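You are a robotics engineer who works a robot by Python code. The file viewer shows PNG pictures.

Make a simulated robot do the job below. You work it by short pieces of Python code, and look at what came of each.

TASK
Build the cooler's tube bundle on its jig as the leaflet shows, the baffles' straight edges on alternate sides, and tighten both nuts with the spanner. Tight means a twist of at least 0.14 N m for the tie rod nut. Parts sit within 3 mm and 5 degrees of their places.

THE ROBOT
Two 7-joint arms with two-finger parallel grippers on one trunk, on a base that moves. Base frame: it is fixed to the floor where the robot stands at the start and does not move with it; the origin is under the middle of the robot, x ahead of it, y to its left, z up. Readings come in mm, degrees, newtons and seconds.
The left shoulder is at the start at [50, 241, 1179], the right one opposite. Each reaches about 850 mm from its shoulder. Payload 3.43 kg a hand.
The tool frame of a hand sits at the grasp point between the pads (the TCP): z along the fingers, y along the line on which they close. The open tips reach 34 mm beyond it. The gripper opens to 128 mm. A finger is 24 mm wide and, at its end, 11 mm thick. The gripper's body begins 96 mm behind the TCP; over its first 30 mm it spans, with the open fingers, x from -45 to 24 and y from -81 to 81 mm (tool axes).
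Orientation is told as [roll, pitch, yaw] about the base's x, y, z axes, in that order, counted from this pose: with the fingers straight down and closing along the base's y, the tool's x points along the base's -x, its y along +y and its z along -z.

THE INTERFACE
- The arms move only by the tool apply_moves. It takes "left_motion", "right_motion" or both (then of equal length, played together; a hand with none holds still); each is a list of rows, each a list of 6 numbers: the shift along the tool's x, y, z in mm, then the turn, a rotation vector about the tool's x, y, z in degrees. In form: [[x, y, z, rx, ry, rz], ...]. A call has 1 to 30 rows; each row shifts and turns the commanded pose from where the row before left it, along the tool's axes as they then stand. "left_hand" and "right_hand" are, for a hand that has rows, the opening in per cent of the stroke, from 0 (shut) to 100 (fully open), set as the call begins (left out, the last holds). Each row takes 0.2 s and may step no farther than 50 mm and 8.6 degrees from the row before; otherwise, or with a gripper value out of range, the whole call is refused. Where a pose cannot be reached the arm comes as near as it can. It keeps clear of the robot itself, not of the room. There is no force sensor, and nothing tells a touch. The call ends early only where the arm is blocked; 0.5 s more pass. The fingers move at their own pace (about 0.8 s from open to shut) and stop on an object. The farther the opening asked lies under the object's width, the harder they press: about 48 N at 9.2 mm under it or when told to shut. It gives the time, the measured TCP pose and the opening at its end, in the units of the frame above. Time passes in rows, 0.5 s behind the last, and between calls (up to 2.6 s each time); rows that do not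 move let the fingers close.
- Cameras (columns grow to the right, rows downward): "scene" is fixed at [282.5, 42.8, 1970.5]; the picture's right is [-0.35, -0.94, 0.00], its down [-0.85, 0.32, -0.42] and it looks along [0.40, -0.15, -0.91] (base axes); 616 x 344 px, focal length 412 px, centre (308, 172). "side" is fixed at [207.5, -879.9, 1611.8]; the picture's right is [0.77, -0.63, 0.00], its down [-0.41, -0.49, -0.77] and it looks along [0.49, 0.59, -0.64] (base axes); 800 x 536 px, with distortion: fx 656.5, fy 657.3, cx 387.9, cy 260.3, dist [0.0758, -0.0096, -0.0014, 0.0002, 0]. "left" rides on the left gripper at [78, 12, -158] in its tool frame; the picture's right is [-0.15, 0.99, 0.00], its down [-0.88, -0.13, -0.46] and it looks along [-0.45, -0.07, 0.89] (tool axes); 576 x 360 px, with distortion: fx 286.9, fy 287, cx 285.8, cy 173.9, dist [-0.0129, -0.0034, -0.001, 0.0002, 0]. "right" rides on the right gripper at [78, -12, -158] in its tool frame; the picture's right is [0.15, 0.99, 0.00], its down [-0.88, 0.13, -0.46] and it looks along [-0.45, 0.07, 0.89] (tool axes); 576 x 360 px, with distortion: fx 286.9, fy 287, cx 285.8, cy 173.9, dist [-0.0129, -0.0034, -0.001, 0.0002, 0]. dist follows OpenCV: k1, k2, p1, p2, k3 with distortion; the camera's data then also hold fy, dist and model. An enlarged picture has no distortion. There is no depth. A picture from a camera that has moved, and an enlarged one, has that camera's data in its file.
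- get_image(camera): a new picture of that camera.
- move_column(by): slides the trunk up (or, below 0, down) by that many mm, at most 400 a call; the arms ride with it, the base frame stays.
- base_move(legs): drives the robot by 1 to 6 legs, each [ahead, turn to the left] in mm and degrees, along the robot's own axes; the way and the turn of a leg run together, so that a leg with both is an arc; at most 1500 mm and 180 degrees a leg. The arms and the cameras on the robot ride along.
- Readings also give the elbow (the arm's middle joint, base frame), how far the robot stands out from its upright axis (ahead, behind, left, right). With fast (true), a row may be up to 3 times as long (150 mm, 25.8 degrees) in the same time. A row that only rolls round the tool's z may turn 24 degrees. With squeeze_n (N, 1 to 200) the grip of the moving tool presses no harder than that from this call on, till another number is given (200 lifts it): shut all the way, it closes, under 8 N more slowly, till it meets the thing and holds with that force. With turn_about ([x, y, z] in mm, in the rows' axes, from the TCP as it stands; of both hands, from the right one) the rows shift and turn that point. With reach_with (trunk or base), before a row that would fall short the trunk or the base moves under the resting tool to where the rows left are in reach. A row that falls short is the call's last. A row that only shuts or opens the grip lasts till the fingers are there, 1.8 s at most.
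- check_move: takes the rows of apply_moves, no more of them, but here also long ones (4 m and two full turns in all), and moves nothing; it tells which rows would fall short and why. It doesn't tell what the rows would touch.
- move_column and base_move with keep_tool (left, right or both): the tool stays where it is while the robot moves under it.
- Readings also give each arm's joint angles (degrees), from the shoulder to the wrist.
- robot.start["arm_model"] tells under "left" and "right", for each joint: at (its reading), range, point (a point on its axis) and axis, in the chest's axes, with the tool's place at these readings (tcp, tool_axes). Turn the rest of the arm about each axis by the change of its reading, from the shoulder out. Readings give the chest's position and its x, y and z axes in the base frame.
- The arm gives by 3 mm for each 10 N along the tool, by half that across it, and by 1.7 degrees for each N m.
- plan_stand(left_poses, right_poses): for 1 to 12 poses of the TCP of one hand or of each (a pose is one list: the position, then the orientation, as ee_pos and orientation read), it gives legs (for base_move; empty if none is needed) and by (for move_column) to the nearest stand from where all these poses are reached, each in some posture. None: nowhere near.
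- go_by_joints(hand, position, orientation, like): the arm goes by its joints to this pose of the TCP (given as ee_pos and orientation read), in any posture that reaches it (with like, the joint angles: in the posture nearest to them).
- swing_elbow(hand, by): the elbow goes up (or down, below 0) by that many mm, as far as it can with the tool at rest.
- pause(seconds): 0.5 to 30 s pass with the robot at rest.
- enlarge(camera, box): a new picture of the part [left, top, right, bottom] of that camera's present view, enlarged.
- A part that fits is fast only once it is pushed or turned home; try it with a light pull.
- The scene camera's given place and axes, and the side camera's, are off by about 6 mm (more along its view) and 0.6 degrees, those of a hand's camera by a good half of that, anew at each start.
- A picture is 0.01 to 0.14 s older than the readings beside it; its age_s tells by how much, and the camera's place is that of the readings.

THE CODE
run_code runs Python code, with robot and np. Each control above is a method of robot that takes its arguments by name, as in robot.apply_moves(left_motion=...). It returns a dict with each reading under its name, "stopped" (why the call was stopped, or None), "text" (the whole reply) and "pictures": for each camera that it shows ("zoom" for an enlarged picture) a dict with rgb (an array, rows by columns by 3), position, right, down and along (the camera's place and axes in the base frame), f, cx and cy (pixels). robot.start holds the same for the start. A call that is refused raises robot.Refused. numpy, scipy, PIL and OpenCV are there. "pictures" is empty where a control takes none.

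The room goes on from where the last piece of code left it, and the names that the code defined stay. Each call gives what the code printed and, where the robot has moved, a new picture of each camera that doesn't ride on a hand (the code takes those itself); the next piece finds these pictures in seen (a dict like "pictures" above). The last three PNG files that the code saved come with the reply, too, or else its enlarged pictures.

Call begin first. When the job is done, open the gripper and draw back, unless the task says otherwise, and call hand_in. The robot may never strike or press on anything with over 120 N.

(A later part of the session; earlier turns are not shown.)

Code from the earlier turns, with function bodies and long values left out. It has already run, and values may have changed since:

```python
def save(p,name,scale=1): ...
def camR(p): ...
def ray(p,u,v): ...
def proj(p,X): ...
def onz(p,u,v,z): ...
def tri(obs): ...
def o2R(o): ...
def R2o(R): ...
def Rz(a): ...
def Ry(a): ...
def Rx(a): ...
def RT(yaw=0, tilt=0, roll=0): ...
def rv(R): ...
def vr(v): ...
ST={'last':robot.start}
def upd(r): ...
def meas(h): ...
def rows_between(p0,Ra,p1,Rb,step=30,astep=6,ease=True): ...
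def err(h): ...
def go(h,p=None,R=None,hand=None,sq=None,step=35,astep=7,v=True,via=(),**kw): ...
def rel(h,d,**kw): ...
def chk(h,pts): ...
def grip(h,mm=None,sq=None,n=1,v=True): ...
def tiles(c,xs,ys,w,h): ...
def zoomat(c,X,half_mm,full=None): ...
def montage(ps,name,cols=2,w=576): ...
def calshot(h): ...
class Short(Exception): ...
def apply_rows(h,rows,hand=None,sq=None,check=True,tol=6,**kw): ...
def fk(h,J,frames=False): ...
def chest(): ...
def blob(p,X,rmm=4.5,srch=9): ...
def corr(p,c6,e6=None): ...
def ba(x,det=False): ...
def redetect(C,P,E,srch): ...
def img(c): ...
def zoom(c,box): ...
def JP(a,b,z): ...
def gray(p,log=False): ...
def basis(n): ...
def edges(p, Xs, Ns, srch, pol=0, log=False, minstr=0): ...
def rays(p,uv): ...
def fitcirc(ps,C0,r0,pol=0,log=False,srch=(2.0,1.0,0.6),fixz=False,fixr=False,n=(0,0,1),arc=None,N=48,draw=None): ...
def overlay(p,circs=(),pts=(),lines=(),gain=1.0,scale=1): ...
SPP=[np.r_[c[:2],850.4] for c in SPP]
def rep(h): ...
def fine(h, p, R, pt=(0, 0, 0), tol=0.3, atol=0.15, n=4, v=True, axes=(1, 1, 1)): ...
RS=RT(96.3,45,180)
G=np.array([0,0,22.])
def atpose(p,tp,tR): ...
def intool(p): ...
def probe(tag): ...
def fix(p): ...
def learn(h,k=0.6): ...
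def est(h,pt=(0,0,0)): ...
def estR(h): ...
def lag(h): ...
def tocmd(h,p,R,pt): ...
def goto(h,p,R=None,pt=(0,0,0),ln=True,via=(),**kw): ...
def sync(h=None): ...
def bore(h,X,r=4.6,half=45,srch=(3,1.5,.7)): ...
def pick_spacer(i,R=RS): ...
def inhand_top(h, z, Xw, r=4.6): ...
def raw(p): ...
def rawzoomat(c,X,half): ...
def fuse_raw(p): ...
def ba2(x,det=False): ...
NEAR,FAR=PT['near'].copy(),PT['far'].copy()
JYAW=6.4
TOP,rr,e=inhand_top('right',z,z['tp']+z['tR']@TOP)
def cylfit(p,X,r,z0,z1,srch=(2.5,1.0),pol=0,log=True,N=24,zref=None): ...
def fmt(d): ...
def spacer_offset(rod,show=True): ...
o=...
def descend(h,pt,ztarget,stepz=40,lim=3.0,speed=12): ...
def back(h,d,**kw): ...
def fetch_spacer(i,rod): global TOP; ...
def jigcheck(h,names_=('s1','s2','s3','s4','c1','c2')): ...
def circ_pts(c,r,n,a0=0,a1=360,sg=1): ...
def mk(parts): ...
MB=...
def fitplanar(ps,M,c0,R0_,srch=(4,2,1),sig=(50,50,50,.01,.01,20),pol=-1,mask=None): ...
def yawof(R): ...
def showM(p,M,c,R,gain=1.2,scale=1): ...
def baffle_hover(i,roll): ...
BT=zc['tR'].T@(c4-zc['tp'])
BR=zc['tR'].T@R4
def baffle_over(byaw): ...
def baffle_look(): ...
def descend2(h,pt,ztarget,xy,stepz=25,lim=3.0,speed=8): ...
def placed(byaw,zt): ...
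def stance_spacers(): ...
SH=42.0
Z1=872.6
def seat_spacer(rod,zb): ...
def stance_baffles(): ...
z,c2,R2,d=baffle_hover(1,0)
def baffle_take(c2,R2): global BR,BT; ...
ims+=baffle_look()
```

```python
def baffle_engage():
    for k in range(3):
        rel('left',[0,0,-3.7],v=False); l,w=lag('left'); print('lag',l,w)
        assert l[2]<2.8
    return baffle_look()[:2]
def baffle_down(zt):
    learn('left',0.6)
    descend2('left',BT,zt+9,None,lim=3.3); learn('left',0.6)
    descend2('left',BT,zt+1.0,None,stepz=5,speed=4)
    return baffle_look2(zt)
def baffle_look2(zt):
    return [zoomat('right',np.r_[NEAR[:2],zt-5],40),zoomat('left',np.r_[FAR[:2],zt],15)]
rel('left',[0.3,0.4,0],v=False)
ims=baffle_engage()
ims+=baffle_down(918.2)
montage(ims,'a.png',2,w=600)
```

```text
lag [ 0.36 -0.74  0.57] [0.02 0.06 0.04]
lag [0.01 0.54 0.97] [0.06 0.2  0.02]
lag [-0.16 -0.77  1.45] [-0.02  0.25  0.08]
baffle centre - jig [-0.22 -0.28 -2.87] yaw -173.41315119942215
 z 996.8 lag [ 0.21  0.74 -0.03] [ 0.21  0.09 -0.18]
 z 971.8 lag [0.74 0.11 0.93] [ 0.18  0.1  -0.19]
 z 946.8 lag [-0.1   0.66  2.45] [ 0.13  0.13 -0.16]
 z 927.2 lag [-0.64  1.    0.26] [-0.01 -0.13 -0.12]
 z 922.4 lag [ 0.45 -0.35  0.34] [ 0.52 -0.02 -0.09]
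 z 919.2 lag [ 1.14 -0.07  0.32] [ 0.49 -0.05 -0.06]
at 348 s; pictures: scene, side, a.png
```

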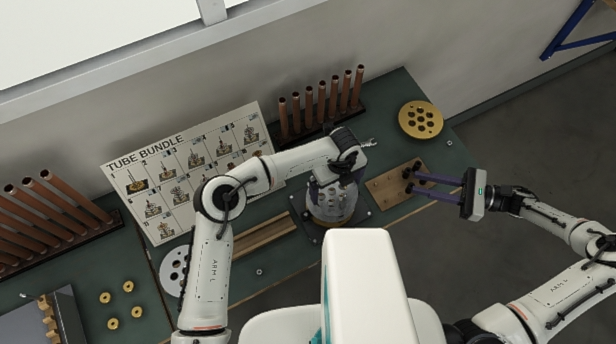

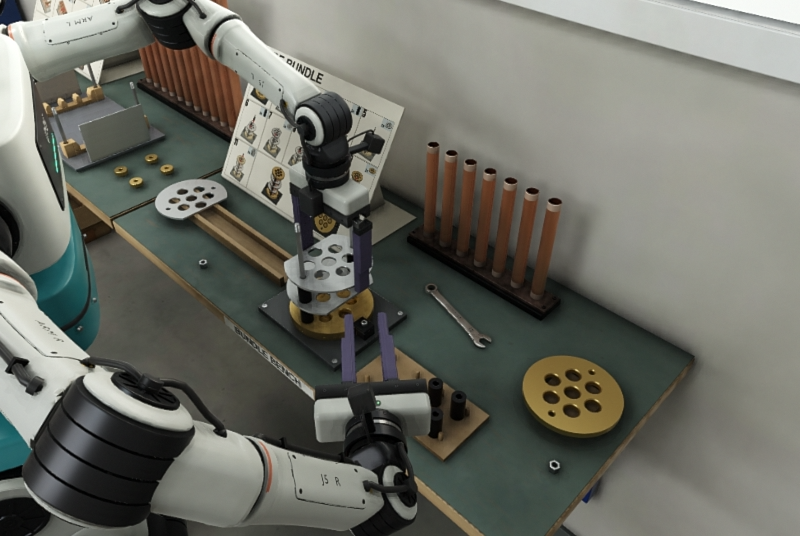

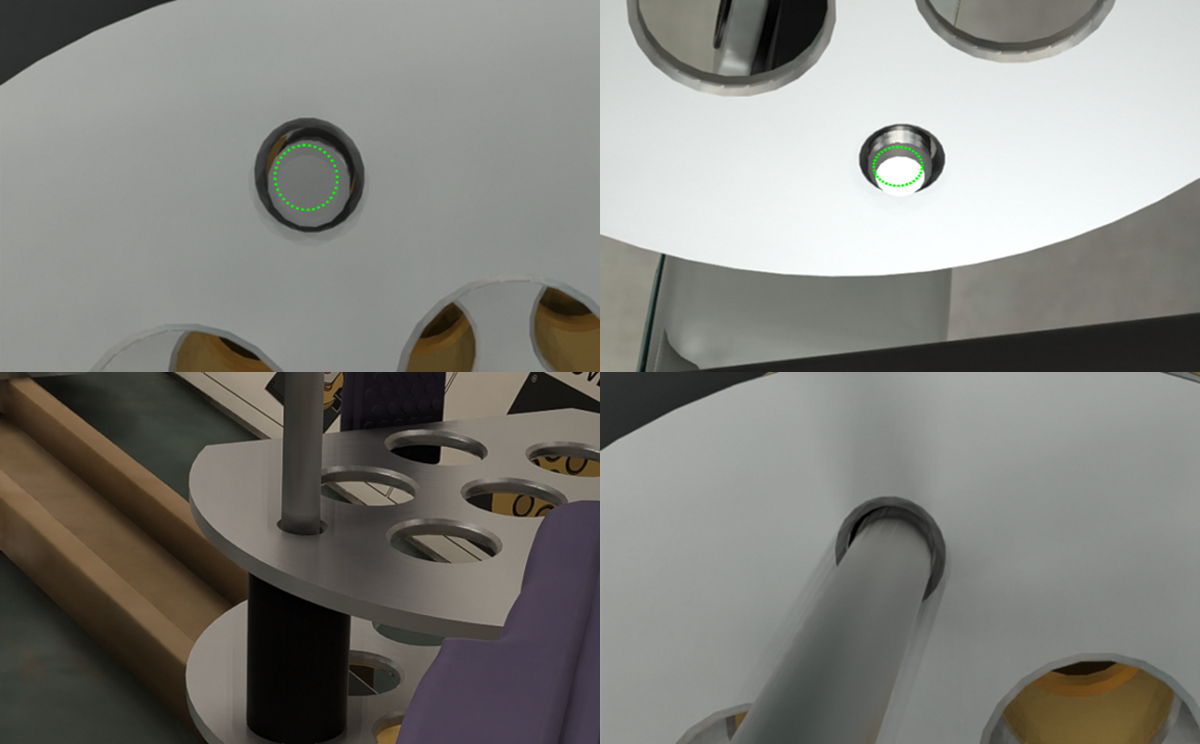

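```python
def baffle_release(byaw,zt):
    grip('left',128); rel('left',[0,0,20],step=8,v=False); rel('left',[0,0,1090-est('left')[2]],v=False); learn('left'); return placed(byaw,zt)
rel('left',[-0.3,-0.3,-1.3],v=False); print(lag('left'))
ims=baffle_release(JYAW+180,918.2)
stance_spacers()
ims+=fetch_spacer(5,NEAR)
montage(ims,'a.png',3)
```

```text
(array([0.86, 0.49, 0.15]), array([ 0.44,  0.  , -0.01]))
left opening 128.1
left cam: baffle [ -0.41   0.03 917.58] -173.58070370359343 (0.23, 225)
both: baffle [  0.     0.1  918.63] [   0.01   -0.49 -173.6 ] (0.33, 430)
None [203.5, -0.8, 0.2]
left at [ 592.1   -9.3 1057.9] [-0.3 75.  94.7] err [ 2.1  0.7 -2.1] [ 0.01 -0.08 -0.01] open 128.1 J [83, 56, -77, 124, -54, 29, -36] elb [444, 486, 1074]
right at [ 620.7 -379.7  957.9] [ -0.3  45.1 -83.9] err [ 0.7  0.3 -2.1] [0.08 0.22 0.01] open 32.4 J [-31, 128, -2, 80, -4, 82, -119] elb [370, -485, 1246]
bore [ 610.73 -420.29  850.4 ] 4.93 0.03 rel [  2.24   1.99 -21.16]
before closing: rel [-1.08 -2.04  3.03] lag [-0.14  0.22  0.96]
right opening 21.0
top in tool [ 0.7  -0.27 18.77] 4.97 0.02
after carry [ 0.73 -0.25 18.8 ]
 left {'u': [-1.0, -0.08], 'off': -2.03, 'slope': -0.02, 'r': 10.68, 'res': 0.03} {'u': [-1.0, -0.08], 'off': -1.19, 'slope': -0.1, 'r': 4.15, 'res': 0.03}
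 scene [0.31 0.95] 4.48 0.12
 offset [0.68 0.72] 5
 left {'u': [-1.0, -0.08], 'off': -0.55, 'slope': -0.22, 'r': 10.68, 'res': 0.04} {'u': [-1.0, -0.08], 'off': -0.69, 'slope': 0.3, 'r': 4.86, 'res': 0.02}
 scene [-1.58  0.67] 4.47 0.1
 offset [-1.16  0.37] 4
 left {'u': [-1.0, -0.08], 'off': -1.11, 'slope': -0.15, 'r': 10.68, 'res': 0.04} {'u': [-1.0, -0.08], 'off': -0.7, 'slope': 0.29, 'r': 4.86, 'res': 0.02}
 scene [-0.8   0.66] 4.5 0.14
 offset [-0.32  0.3 ] 4
at 377 s; pictures: scene, side, a.png
```

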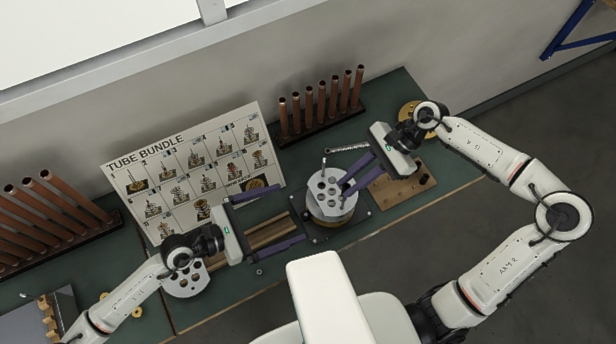

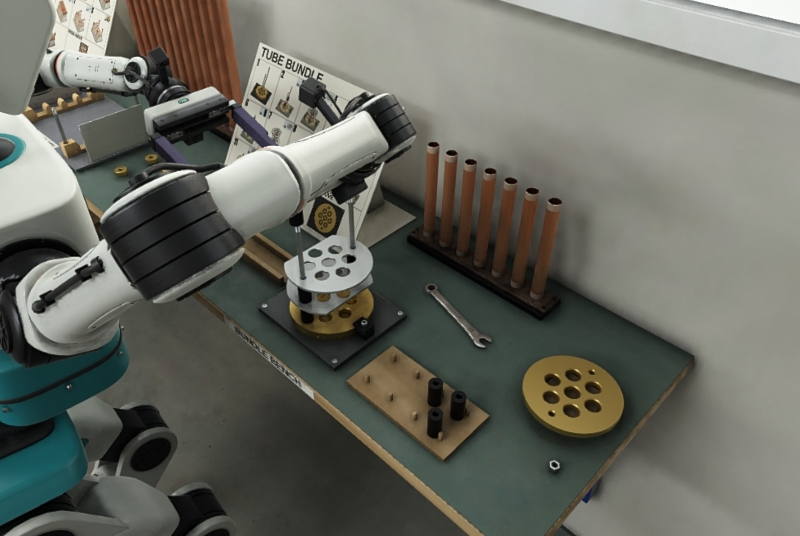

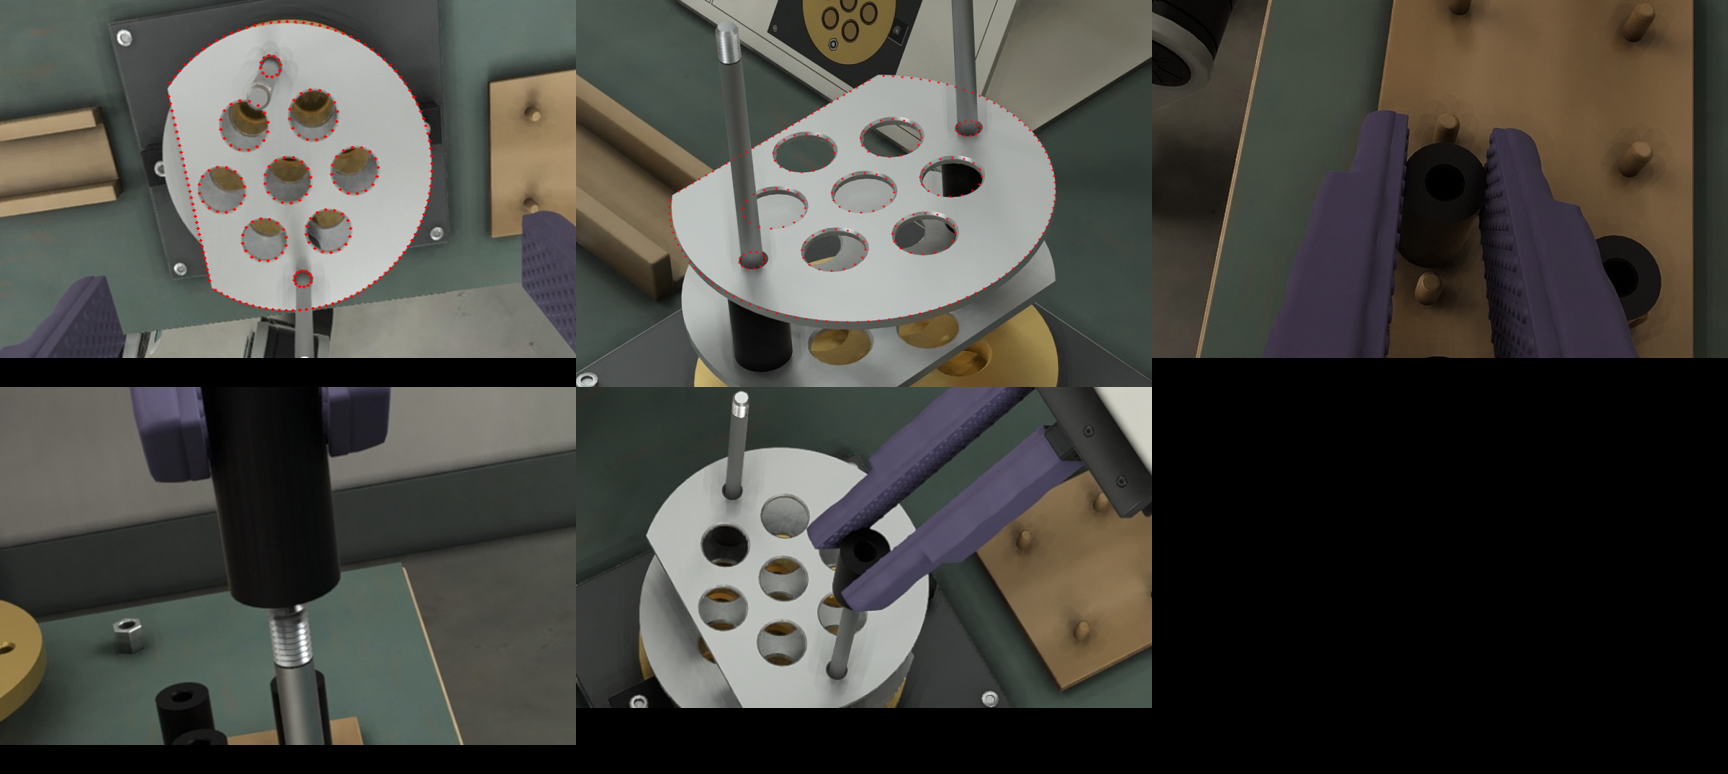

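```python
Z2=918.2
ims=seat_spacer(NEAR,Z2)
goto('left',[670,-10,1060],RT(-85,75,180))
for hd in (96.3,88,80):
    R=RT(hd,45,180); chk('right',[(SPP[4]+[0,0,50]-R@G,R),(SPP[4]-[0,0,6]-R@G,R)])
for hd in (80,70,55):
    R=RT(hd,45,180); chk('right',[(SPP[6]+[0,0,50]-R@G,R),(SPP[6]-[0,0,6]-R@G,R)])
montage(ims,'a.png',2,w=500)
```

```text
lag [-0.85 -0.66  0.47] [-0.16 -0.39 -0.  ]
lag [-1.54  0.6  -0.1 ] [-0.19 -0.44  0.02]
 z 1019.9 lag [-1.32  0.52  0.86] [-0.18 -0.45 -0.  ]
 z 979.9 lag [-0.6   0.88  1.01] [-0.28 -0.37  0.04]
 z 968.2 lag [-0.73  0.13  1.3 ] [-0.28 -0.18  0.12]
 z 961.2 lag [-0.44  0.26  1.69] [ 0.1  -0.02  0.09]
right opening 32.0
every row is in reach
every row is in reach
every row is in reach
every row is in reach
every row is in reach
every row is in reach
at 388 s; pictures: scene, side, a.png
```

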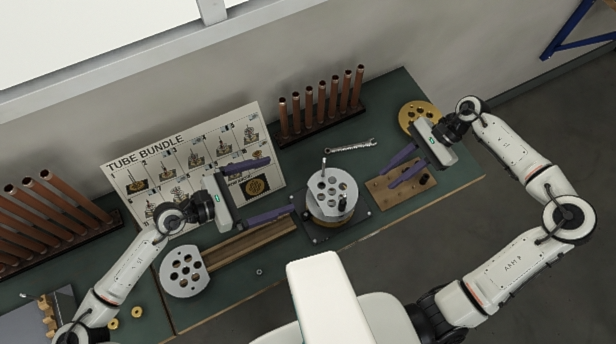

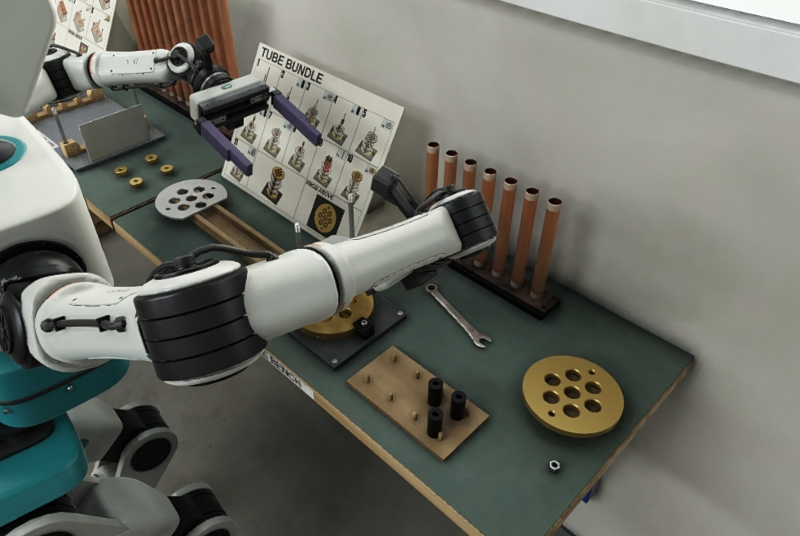

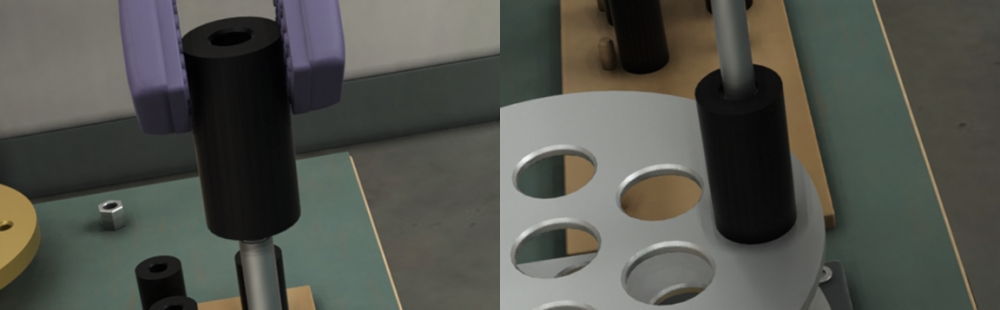

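```python
ims=fetch_spacer(4,FAR)
o,_=spacer_offset(FAR); assert np.linalg.norm(o)<1.0
ims+=seat_spacer(FAR,Z2)
montage(ims,'a.png',3)
```

```text
bore [ 658.72 -434.2   850.4 ] 4.97 0.03 rel [  1.8    1.15 -20.73]
Traceback (most recent call last):
  File "code49", line 2, in <module>
    ims=fetch_spacer(4,FAR)
  File "code27", line 7, in fetch_spacer
    z=pick_spacer(i); grip('right',0,sq=30); assert 19<ST['right_opening']<22.5
  File "code20", line 37, in pick_spacer
    assert np.linalg.norm((c-X)[:2])<3 and abs(rr-4.55)<0.4
           ^^^^^^^^^^^^^^^^^^^^^^^^^^^^^^^^^^^^^^^^^^^^^^^^
AssertionError
at 391 s; pictures: scene, side, 1191_zoom.png
```

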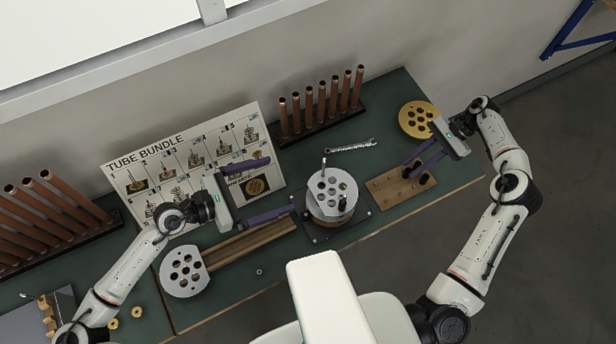

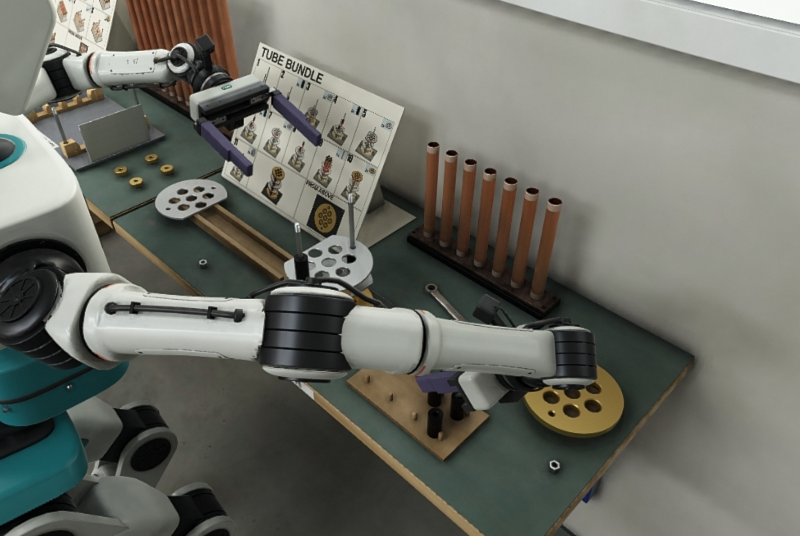

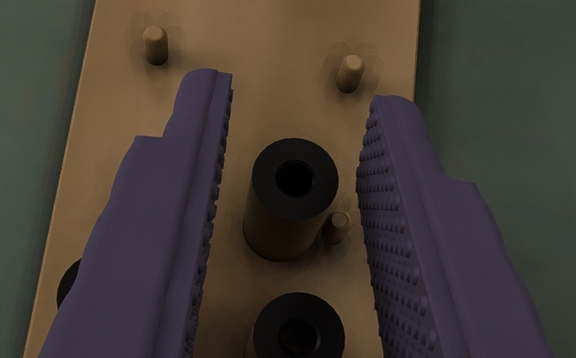

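```python
def pick_spacer(i,R=None):
    R=PICKR; X=SPP[i]
    goto('right',X+[0,0,45],R,G,hand=32/1.28)
    goto('right',X+[0,0,22],R,G)
    c,rr,e,z=bore('right',X); d=c-(z['tp']+z['tR']@G); print('bore',c,round(rr,2),round(e,2),'rel',d)
    assert np.linalg.norm((c-X)[:2])<3 and abs(rr-4.75)<0.45
    rel('right',[.8*d[0],.8*d[1],X[2]-4-est('right',G)[2]],step=10,v=False)
    z=zoomat('right',X,45); c,rr,e=fitcirc([z],X,4.6,pol=1,log=True,fixz=True,srch=(3,1.5,.7)); print('before closing: rel',c-(z['tp']+z['tR']@G),'lag',lag('right')[0])
    return z
PICKR=RS
ims=fetch_spacer(4,FAR)
o,_=spacer_offset(FAR); assert np.linalg.norm(o)<1.0
ims+=seat_spacer(FAR,Z2)
montage(ims,'a.png',3)
```

```text
bore [ 658.39 -433.98  850.4 ] 4.96 0.02 rel [  0.66  -0.56 -22.88]
before closing: rel [ 0.45 -0.33  3.67] lag [-0.11  1.08  0.32]
right opening 20.8
top in tool [ 2.9  -0.28 19.51] 4.97 0.02
after carry [ 2.92 -0.27 19.53]
 left {'u': [-0.98, -0.19], 'off': -0.18, 'slope': -0.57, 'r': 10.7, 'res': 0.07} {'u': [-0.98, -0.19], 'off': 0.67, 'slope': 0.23, 'r': 4.06, 'res': 0.03}
 scene [0.09 0.16] 4.44 0.12
 offset [ 0.66 -0.01] 5
 left {'u': [-0.98, -0.19], 'off': 0.28, 'slope': -0.71, 'r': 10.69, 'res': 0.09} {'u': [-0.98, -0.19], 'off': 0.66, 'slope': -0.07, 'r': 4.07, 'res': 0.03}
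 scene [-0.32  0.12] 4.41 0.13
 offset [ 0.19 -0.03] 5
 left {'u': [-0.98, -0.19], 'off': 0.28, 'slope': -0.69, 'r': 10.69, 'res': 0.09} {'u': [-0.98, -0.19], 'off': 0.67, 'slope': 0.08, 'r': 4.07, 'res': 0.03}
 scene [-0.32  0.13] 4.39 0.13
 offset [ 0.2  -0.02] 5
lag [-0.22 -1.47 -0.07] [0.04 0.11 0.  ]
lag [-0.08 -0.78  0.29] [0.07 0.2  0.04]
 z 1019.8 lag [ 0.46 -0.27  1.42] [-0.17  0.26 -0.01]
 z 979.8 lag [ 0.21 -0.22  0.73] [0.04 0.13 0.08]
 z 968.2 lag [-0.07 -0.19  1.25] [ 0.03  0.15 -0.01]
 z 961.2 lag [ 0.47 -0.44  1.19] [ 0.05 -0.11  0.04]
right opening 31.7
at 410 s; pictures: scene, side, a.png
```

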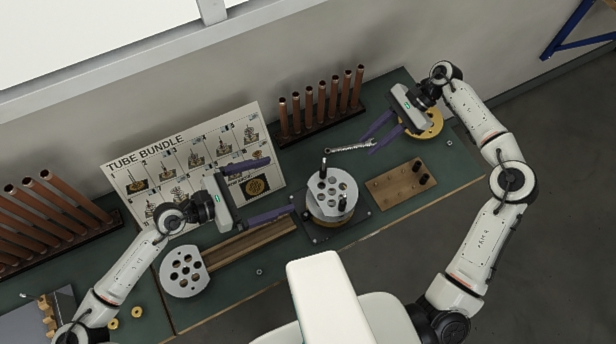

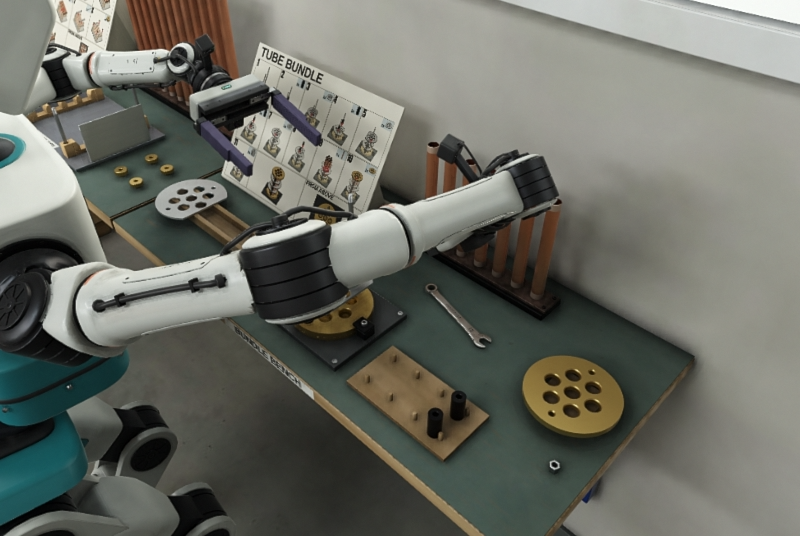

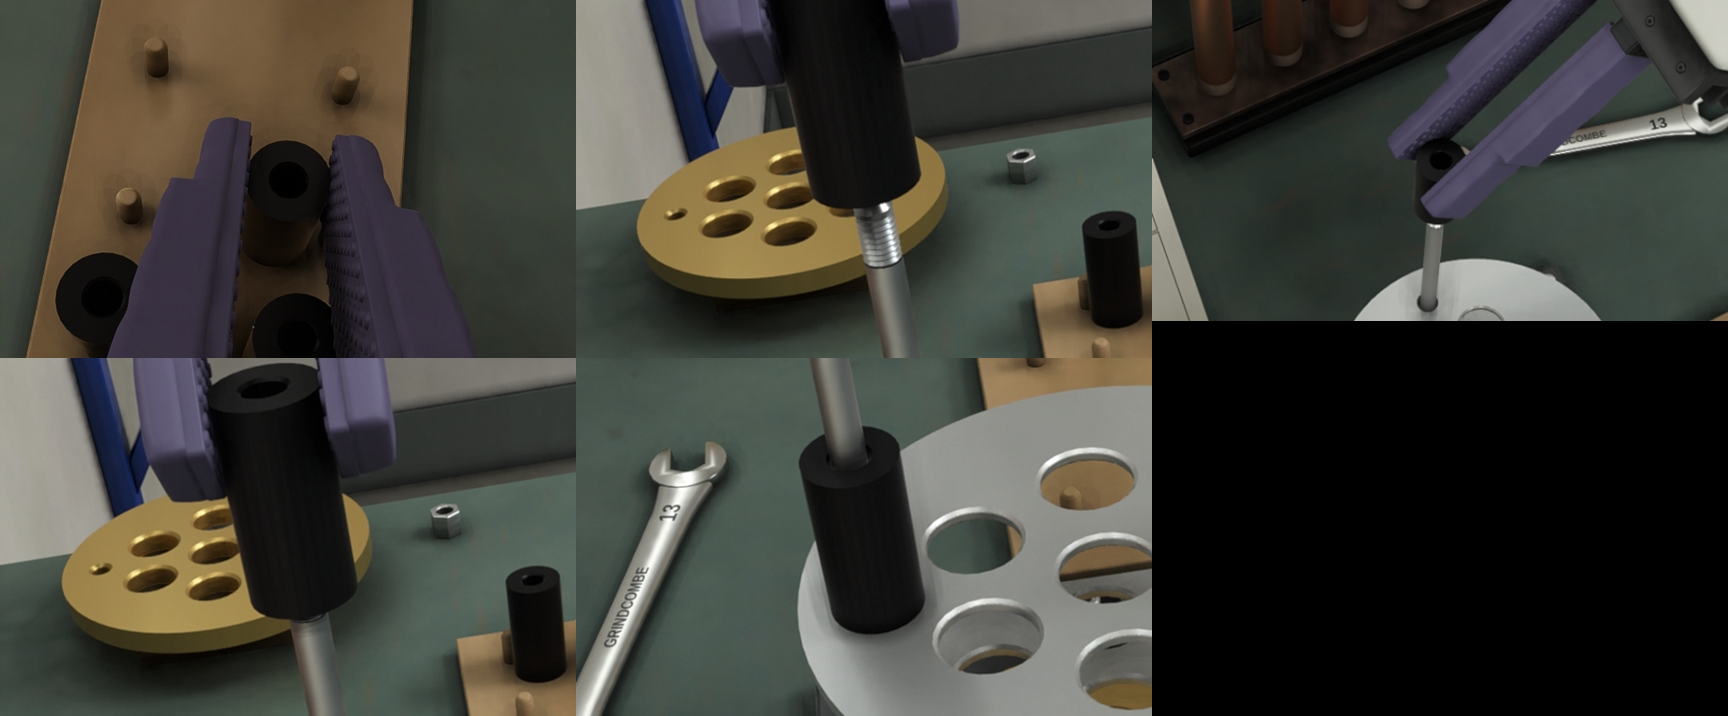

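```python
stance_baffles()
goto('left',[615,200,1040],RT(6.4,0,180)); rep('left')
z,c2,R2,d=baffle_hover(2,180); rep('left'); assert np.linalg.norm(d[:2])<1.0
ims=[showM(z,MB,c2,R2)]+baffle_take(c2,R2)[1:]
goto('left',[615,240,1085],RT(6.4,0,180)); goto('left',[630,30,1085],RT(6.4,0,180))
baffle_over(JYAW)
ims+=baffle_look()[:2]
montage(ims,'a.png',2,w=600)
```

```text
None [203.0, 0.9, -14.8]
left at [ 615.3  200.4 1040.4] [   0.4   -0.1 -173.7] err [0.3 0.4 0.4] [-0.41  0.06 -0.1 ] open 128.1 J [137, 69, -124, 125, -72, 89, 73] elb [475, 471, 1273]
baffle [611.11 268.18 824.77] 6.46 (0.15, 244) move [0.1  0.77 0.87] [-0.18 -0.07  0.12]
baffle [610.87 268.69 824.08] 6.52 (0.17, 241) move [-0.4   0.21  1.18] [-0.12 -0.06  0.19]
left at [613.4 279.7 865.1] [  -0.2   -0.1 -173.6] err [-0.09 -0.96 -0.76] [ 0.06  0.2  -0.23] open 128.1 J [110, 85, -129, 125, -100, 73, 62] elb [435, 507, 1190]
lag [-0.34  1.39 -0.08] [ 0.04 -0.01  0.25]
left opening 121.1
in tool [-3.66 10.63 22.3 ] (0.14, 242)
lifted: in tool [-3.65 10.55 22.47] world rot [-0.04 -0.03  6.57] (0.19, 241)
baffle centre - jig [0.91 0.36 7.48] yaw 6.198281163360469
at 440 s; pictures: scene, side, a.png
```

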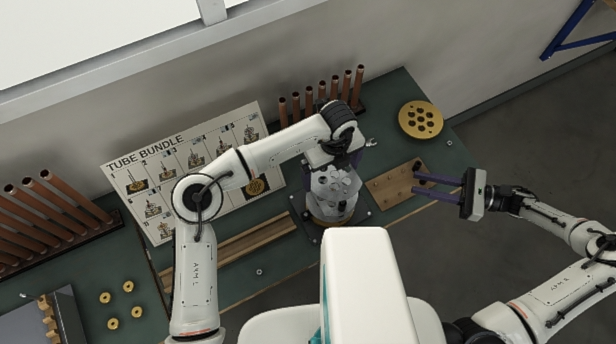

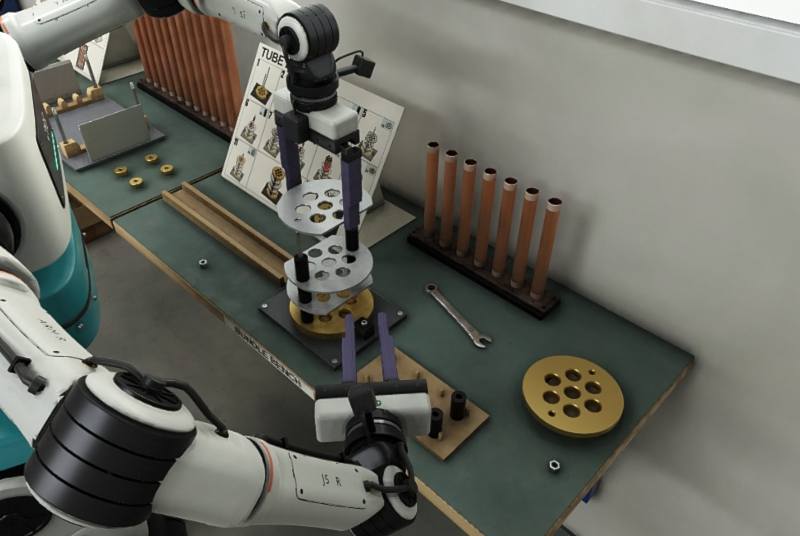

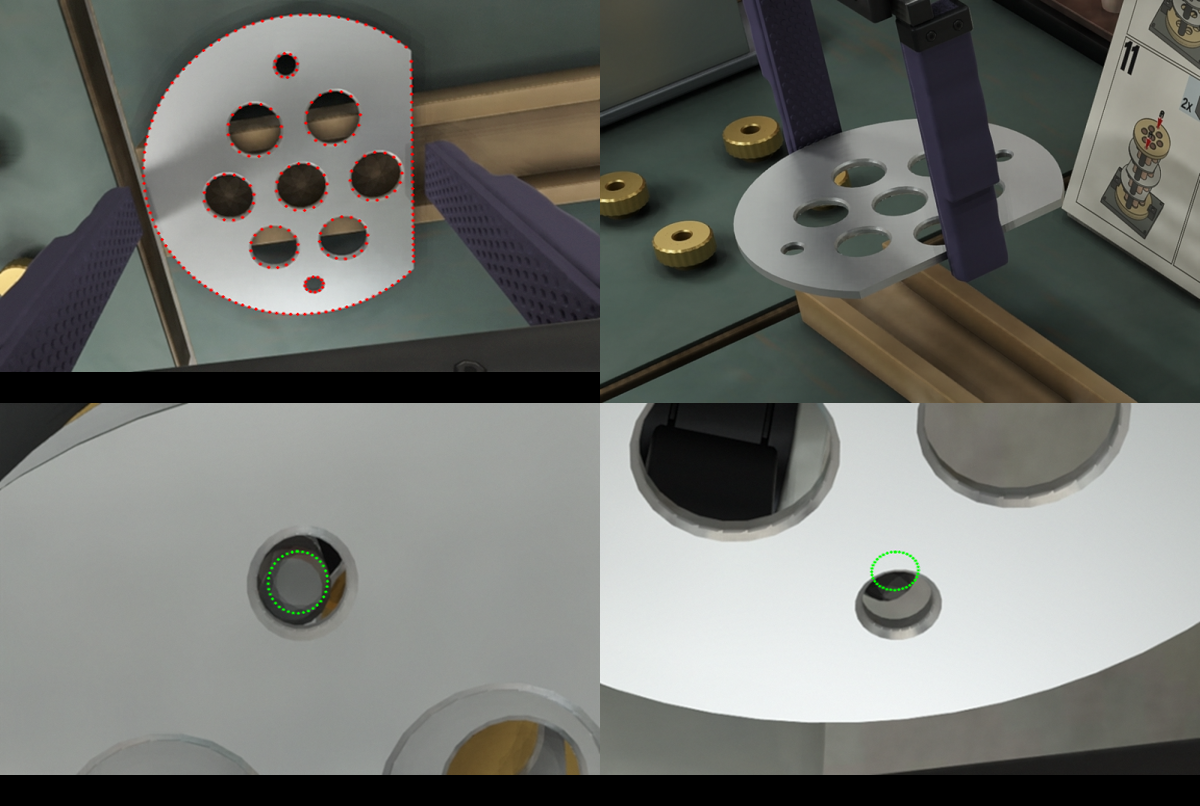

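```python
Z3=963.8
rel('left',[-0.7,0.55,0],v=False)
ims=baffle_engage()
ims+=baffle_down(Z3)
rel('left',[0,0,-1.2],v=False); print(lag('left')); ims+=baffle_look2(Z3)
montage(ims,'a.png',2,w=600)
```

```text
lag [ 1.06 -0.89 -0.57] [ 0.02  0.07 -0.17]
lag [-0.15 -0.48  0.49] [ 0.11  0.15 -0.17]
lag [-0.43  0.22  0.05] [-0.06  0.25 -0.14]
baffle centre - jig [-0.71  0.96 -3.84] yaw 6.136524920021723
 z 996.4 lag [ 0.11 -0.15  1.32] [-0.1  -0.04  0.15]
 z 972.8 lag [-0.15  0.17  0.32] [ 0.13 -0.1   0.12]
 z 968.0 lag [ 0.6  -0.19  0.8 ] [ 0.01 -0.08 -0.02]
 z 964.8 lag [ 0.81 -0.19  1.79] [-0.09  0.02  0.07]
(array([0.09, 0.02, 1.33]), array([ 0.03, -0.01,  0.01]))
at 447 s; pictures: scene, side, a.png
```

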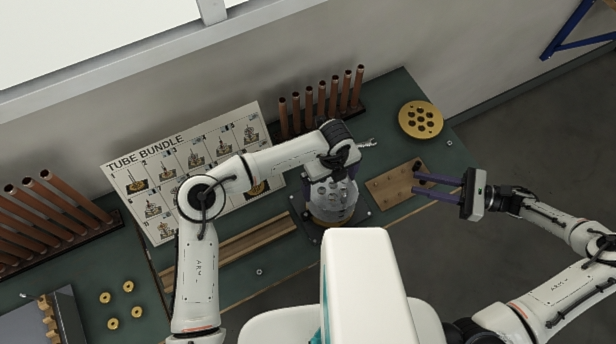

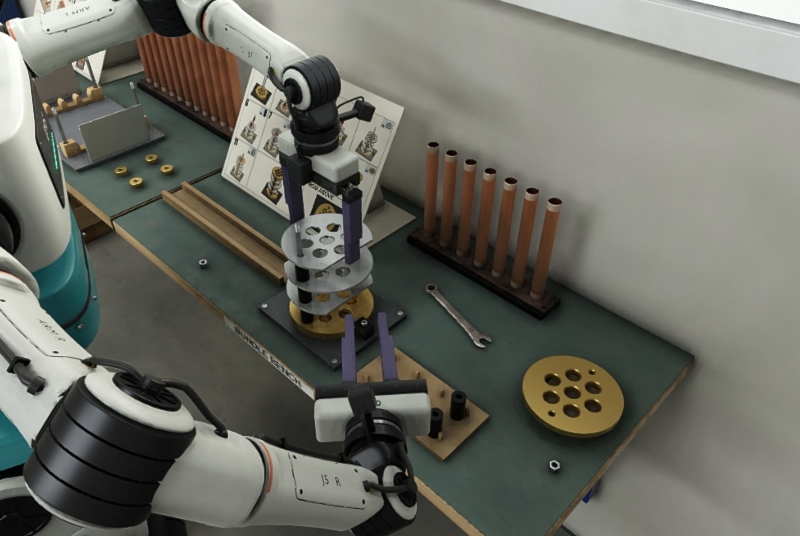

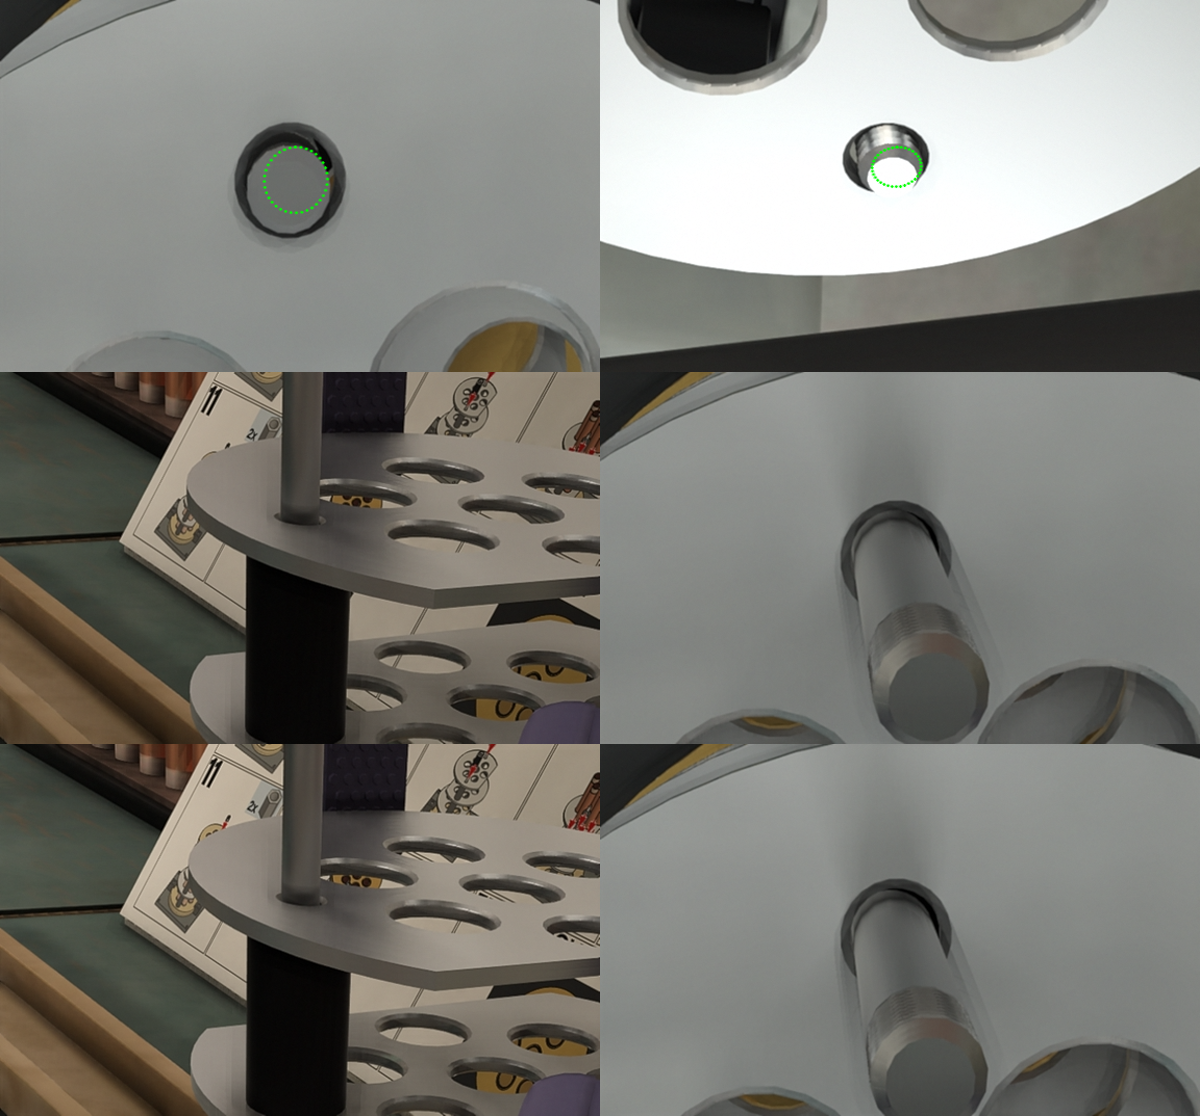

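```python
rel('left',[-0.3,0.1,-0.6],v=False); print(lag('left'))
ims=baffle_release(JYAW,Z3)
stance_spacers()
PICKR=RT(85,45,180)
ims+=fetch_spacer(7,NEAR)
montage(ims,'a.png',3)
```

```text
(array([ 0.66, -0.6 ,  2.09]), array([-0.05, -0.2 ,  0.1 ]))
left opening 128.0
left cam: baffle [  0.03   0.09 964.28] 6.330825753512651 (0.23, 233)
both: baffle [  0.19   0.16 964.54] [-0.46  0.16  6.35] (0.32, 438)
None [204.2, 3.3, 0.5]
left at [ 589.4  -10.1 1058.4] [-0.5 75.3 94.6] err [-0.6 -0.1 -1.6] [-0.29 -0.15  0.08] open 128.0 J [79, 54, -72, 124, -58, 31, -33] elb [443, 484, 1059]
right at [ 619.5 -381.3  959.1] [  0.1  45.2 -83.6] err [-0.5 -1.3 -0.9] [ 0.21 -0.05  0.03] open 31.7 J [-30, 127, -3, 81, -4, 82, -119] elb [369, -488, 1243]
bore [ 621.63 -474.98  850.4 ] 4.96 0.02 rel [  2.72   1.24 -21.58]
before closing: rel [ 0.51 -0.51  2.53] lag [-0.93  1.02  1.52]
right opening 20.8
top in tool [ 1.62 -0.23 20.02] 4.98 0.02
after carry [ 1.65 -0.22 20.04]
 left {'u': [-1.0, -0.09], 'off': -0.12, 'slope': 0.55, 'r': 10.62, 'res': 0.03} {'u': [-1.0, -0.09], 'off': 0.76, 'slope': -0.46, 'r': 3.19, 'res': 0.06}
 scene [-0.36  0.43] 4.51 0.13
 offset [-0.33  0.4 ] 4
at 476 s; pictures: scene, side, a.png
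```

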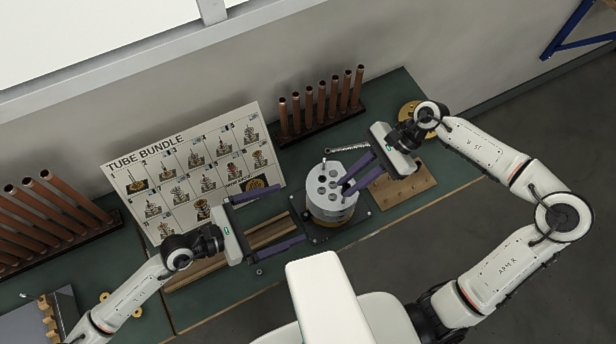

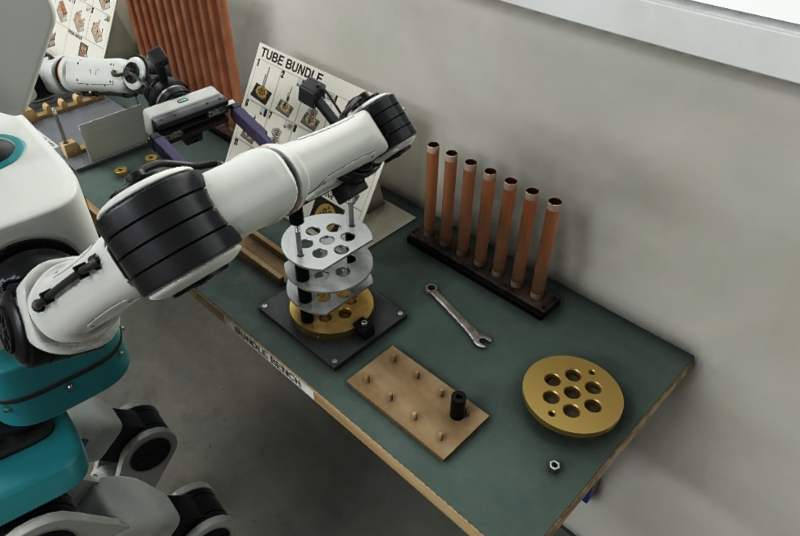

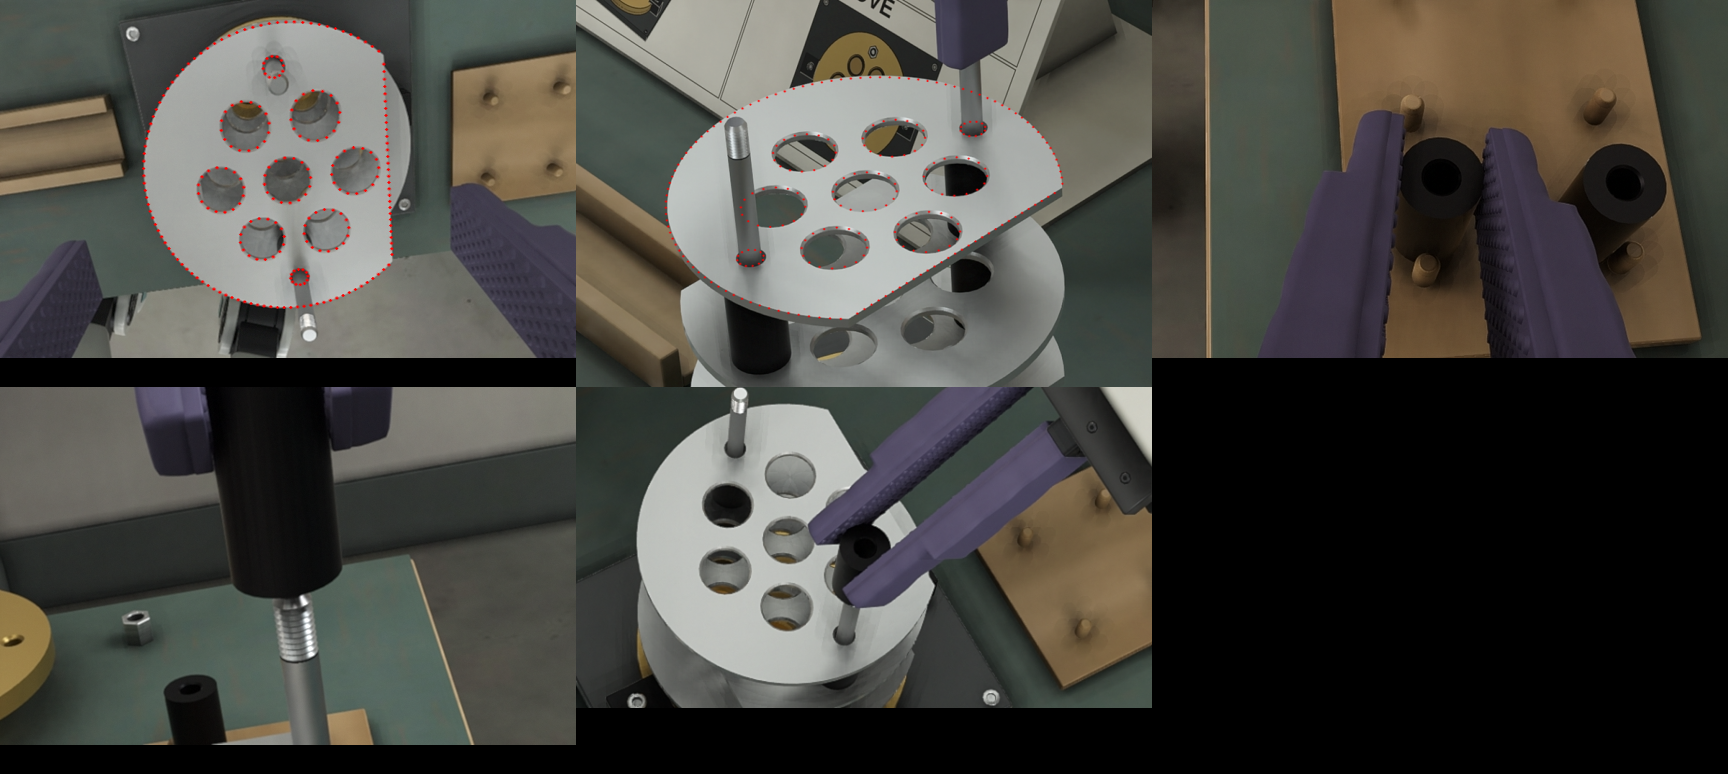

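```python
Z3=964.2
rel('right',[-0.7,0.2,0],v=False)
ims=seat_spacer(NEAR,Z3)
goto('left',[670,-10,1060],RT(-85,75,180))
PICKR=RT(70,45,180)
ims+=fetch_spacer(6,FAR)
montage(ims,'a.png',3)
```

```text
lag [ 0.9  -1.1   0.52] [-0.03 -0.   -0.02]
lag [-0.19 -0.41  1.67] [-0.03 -0.1  -0.07]
 z 1019.9 lag [ 1.03 -1.36  1.5 ] [0.13 0.02 0.03]
 z 1014.2 lag [ 0.5  -1.51  1.52] [ 0.   -0.04 -0.09]
 z 1007.2 lag [ 0.91  1.05 -0.48] [ 0.   -0.02  0.07]
right opening 31.8
bore [ 667.58 -473.89  850.4 ] 4.96 0.02 rel [  1.39   0.53 -21.7 ]
before closing: rel [ 0.4  -0.82  3.96] lag [0.46 0.94 0.03]
right opening 20.7
top in tool [ 2.01 -0.23 18.84] 4.95 0.02
after carry [ 2.   -0.25 18.84]
 left {'u': [-0.99, -0.17], 'off': -1.4, 'slope': 0.08, 'r': 10.66, 'res': 0.09} {'u': [-0.99, -0.17], 'off': -0.28, 'slope': -0.1, 'r': 4.08, 'res': 0.02}
 scene [-0.6   1.52] 4.43 0.12
 offset [0.64 1.04] 5
 left {'u': [-0.99, -0.17], 'off': -1.23, 'slope': 0.15, 'r': 10.64, 'res': 0.08} {'u': [-0.99, -0.17], 'off': -0.22, 'slope': -0.1, 'r': 4.07, 'res': 0.02}
 scene [-0.47  1.57] 4.44 0.15
 offset [0.57 1.08] 5
 left {'u': [-0.98, -0.17], 'off': 0.75, 'slope': 0.15, 'r': 10.65, 'res': 0.06} {'u': [-0.98, -0.17], 'off': 0.5, 'slope': 0.04, 'r': 4.08, 'res': 0.02}
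 scene [-1.49  0.47] 4.43 0.13
 offset [-0.48 -0.01] 5
at 498 s; pictures: scene, side, a.png
```

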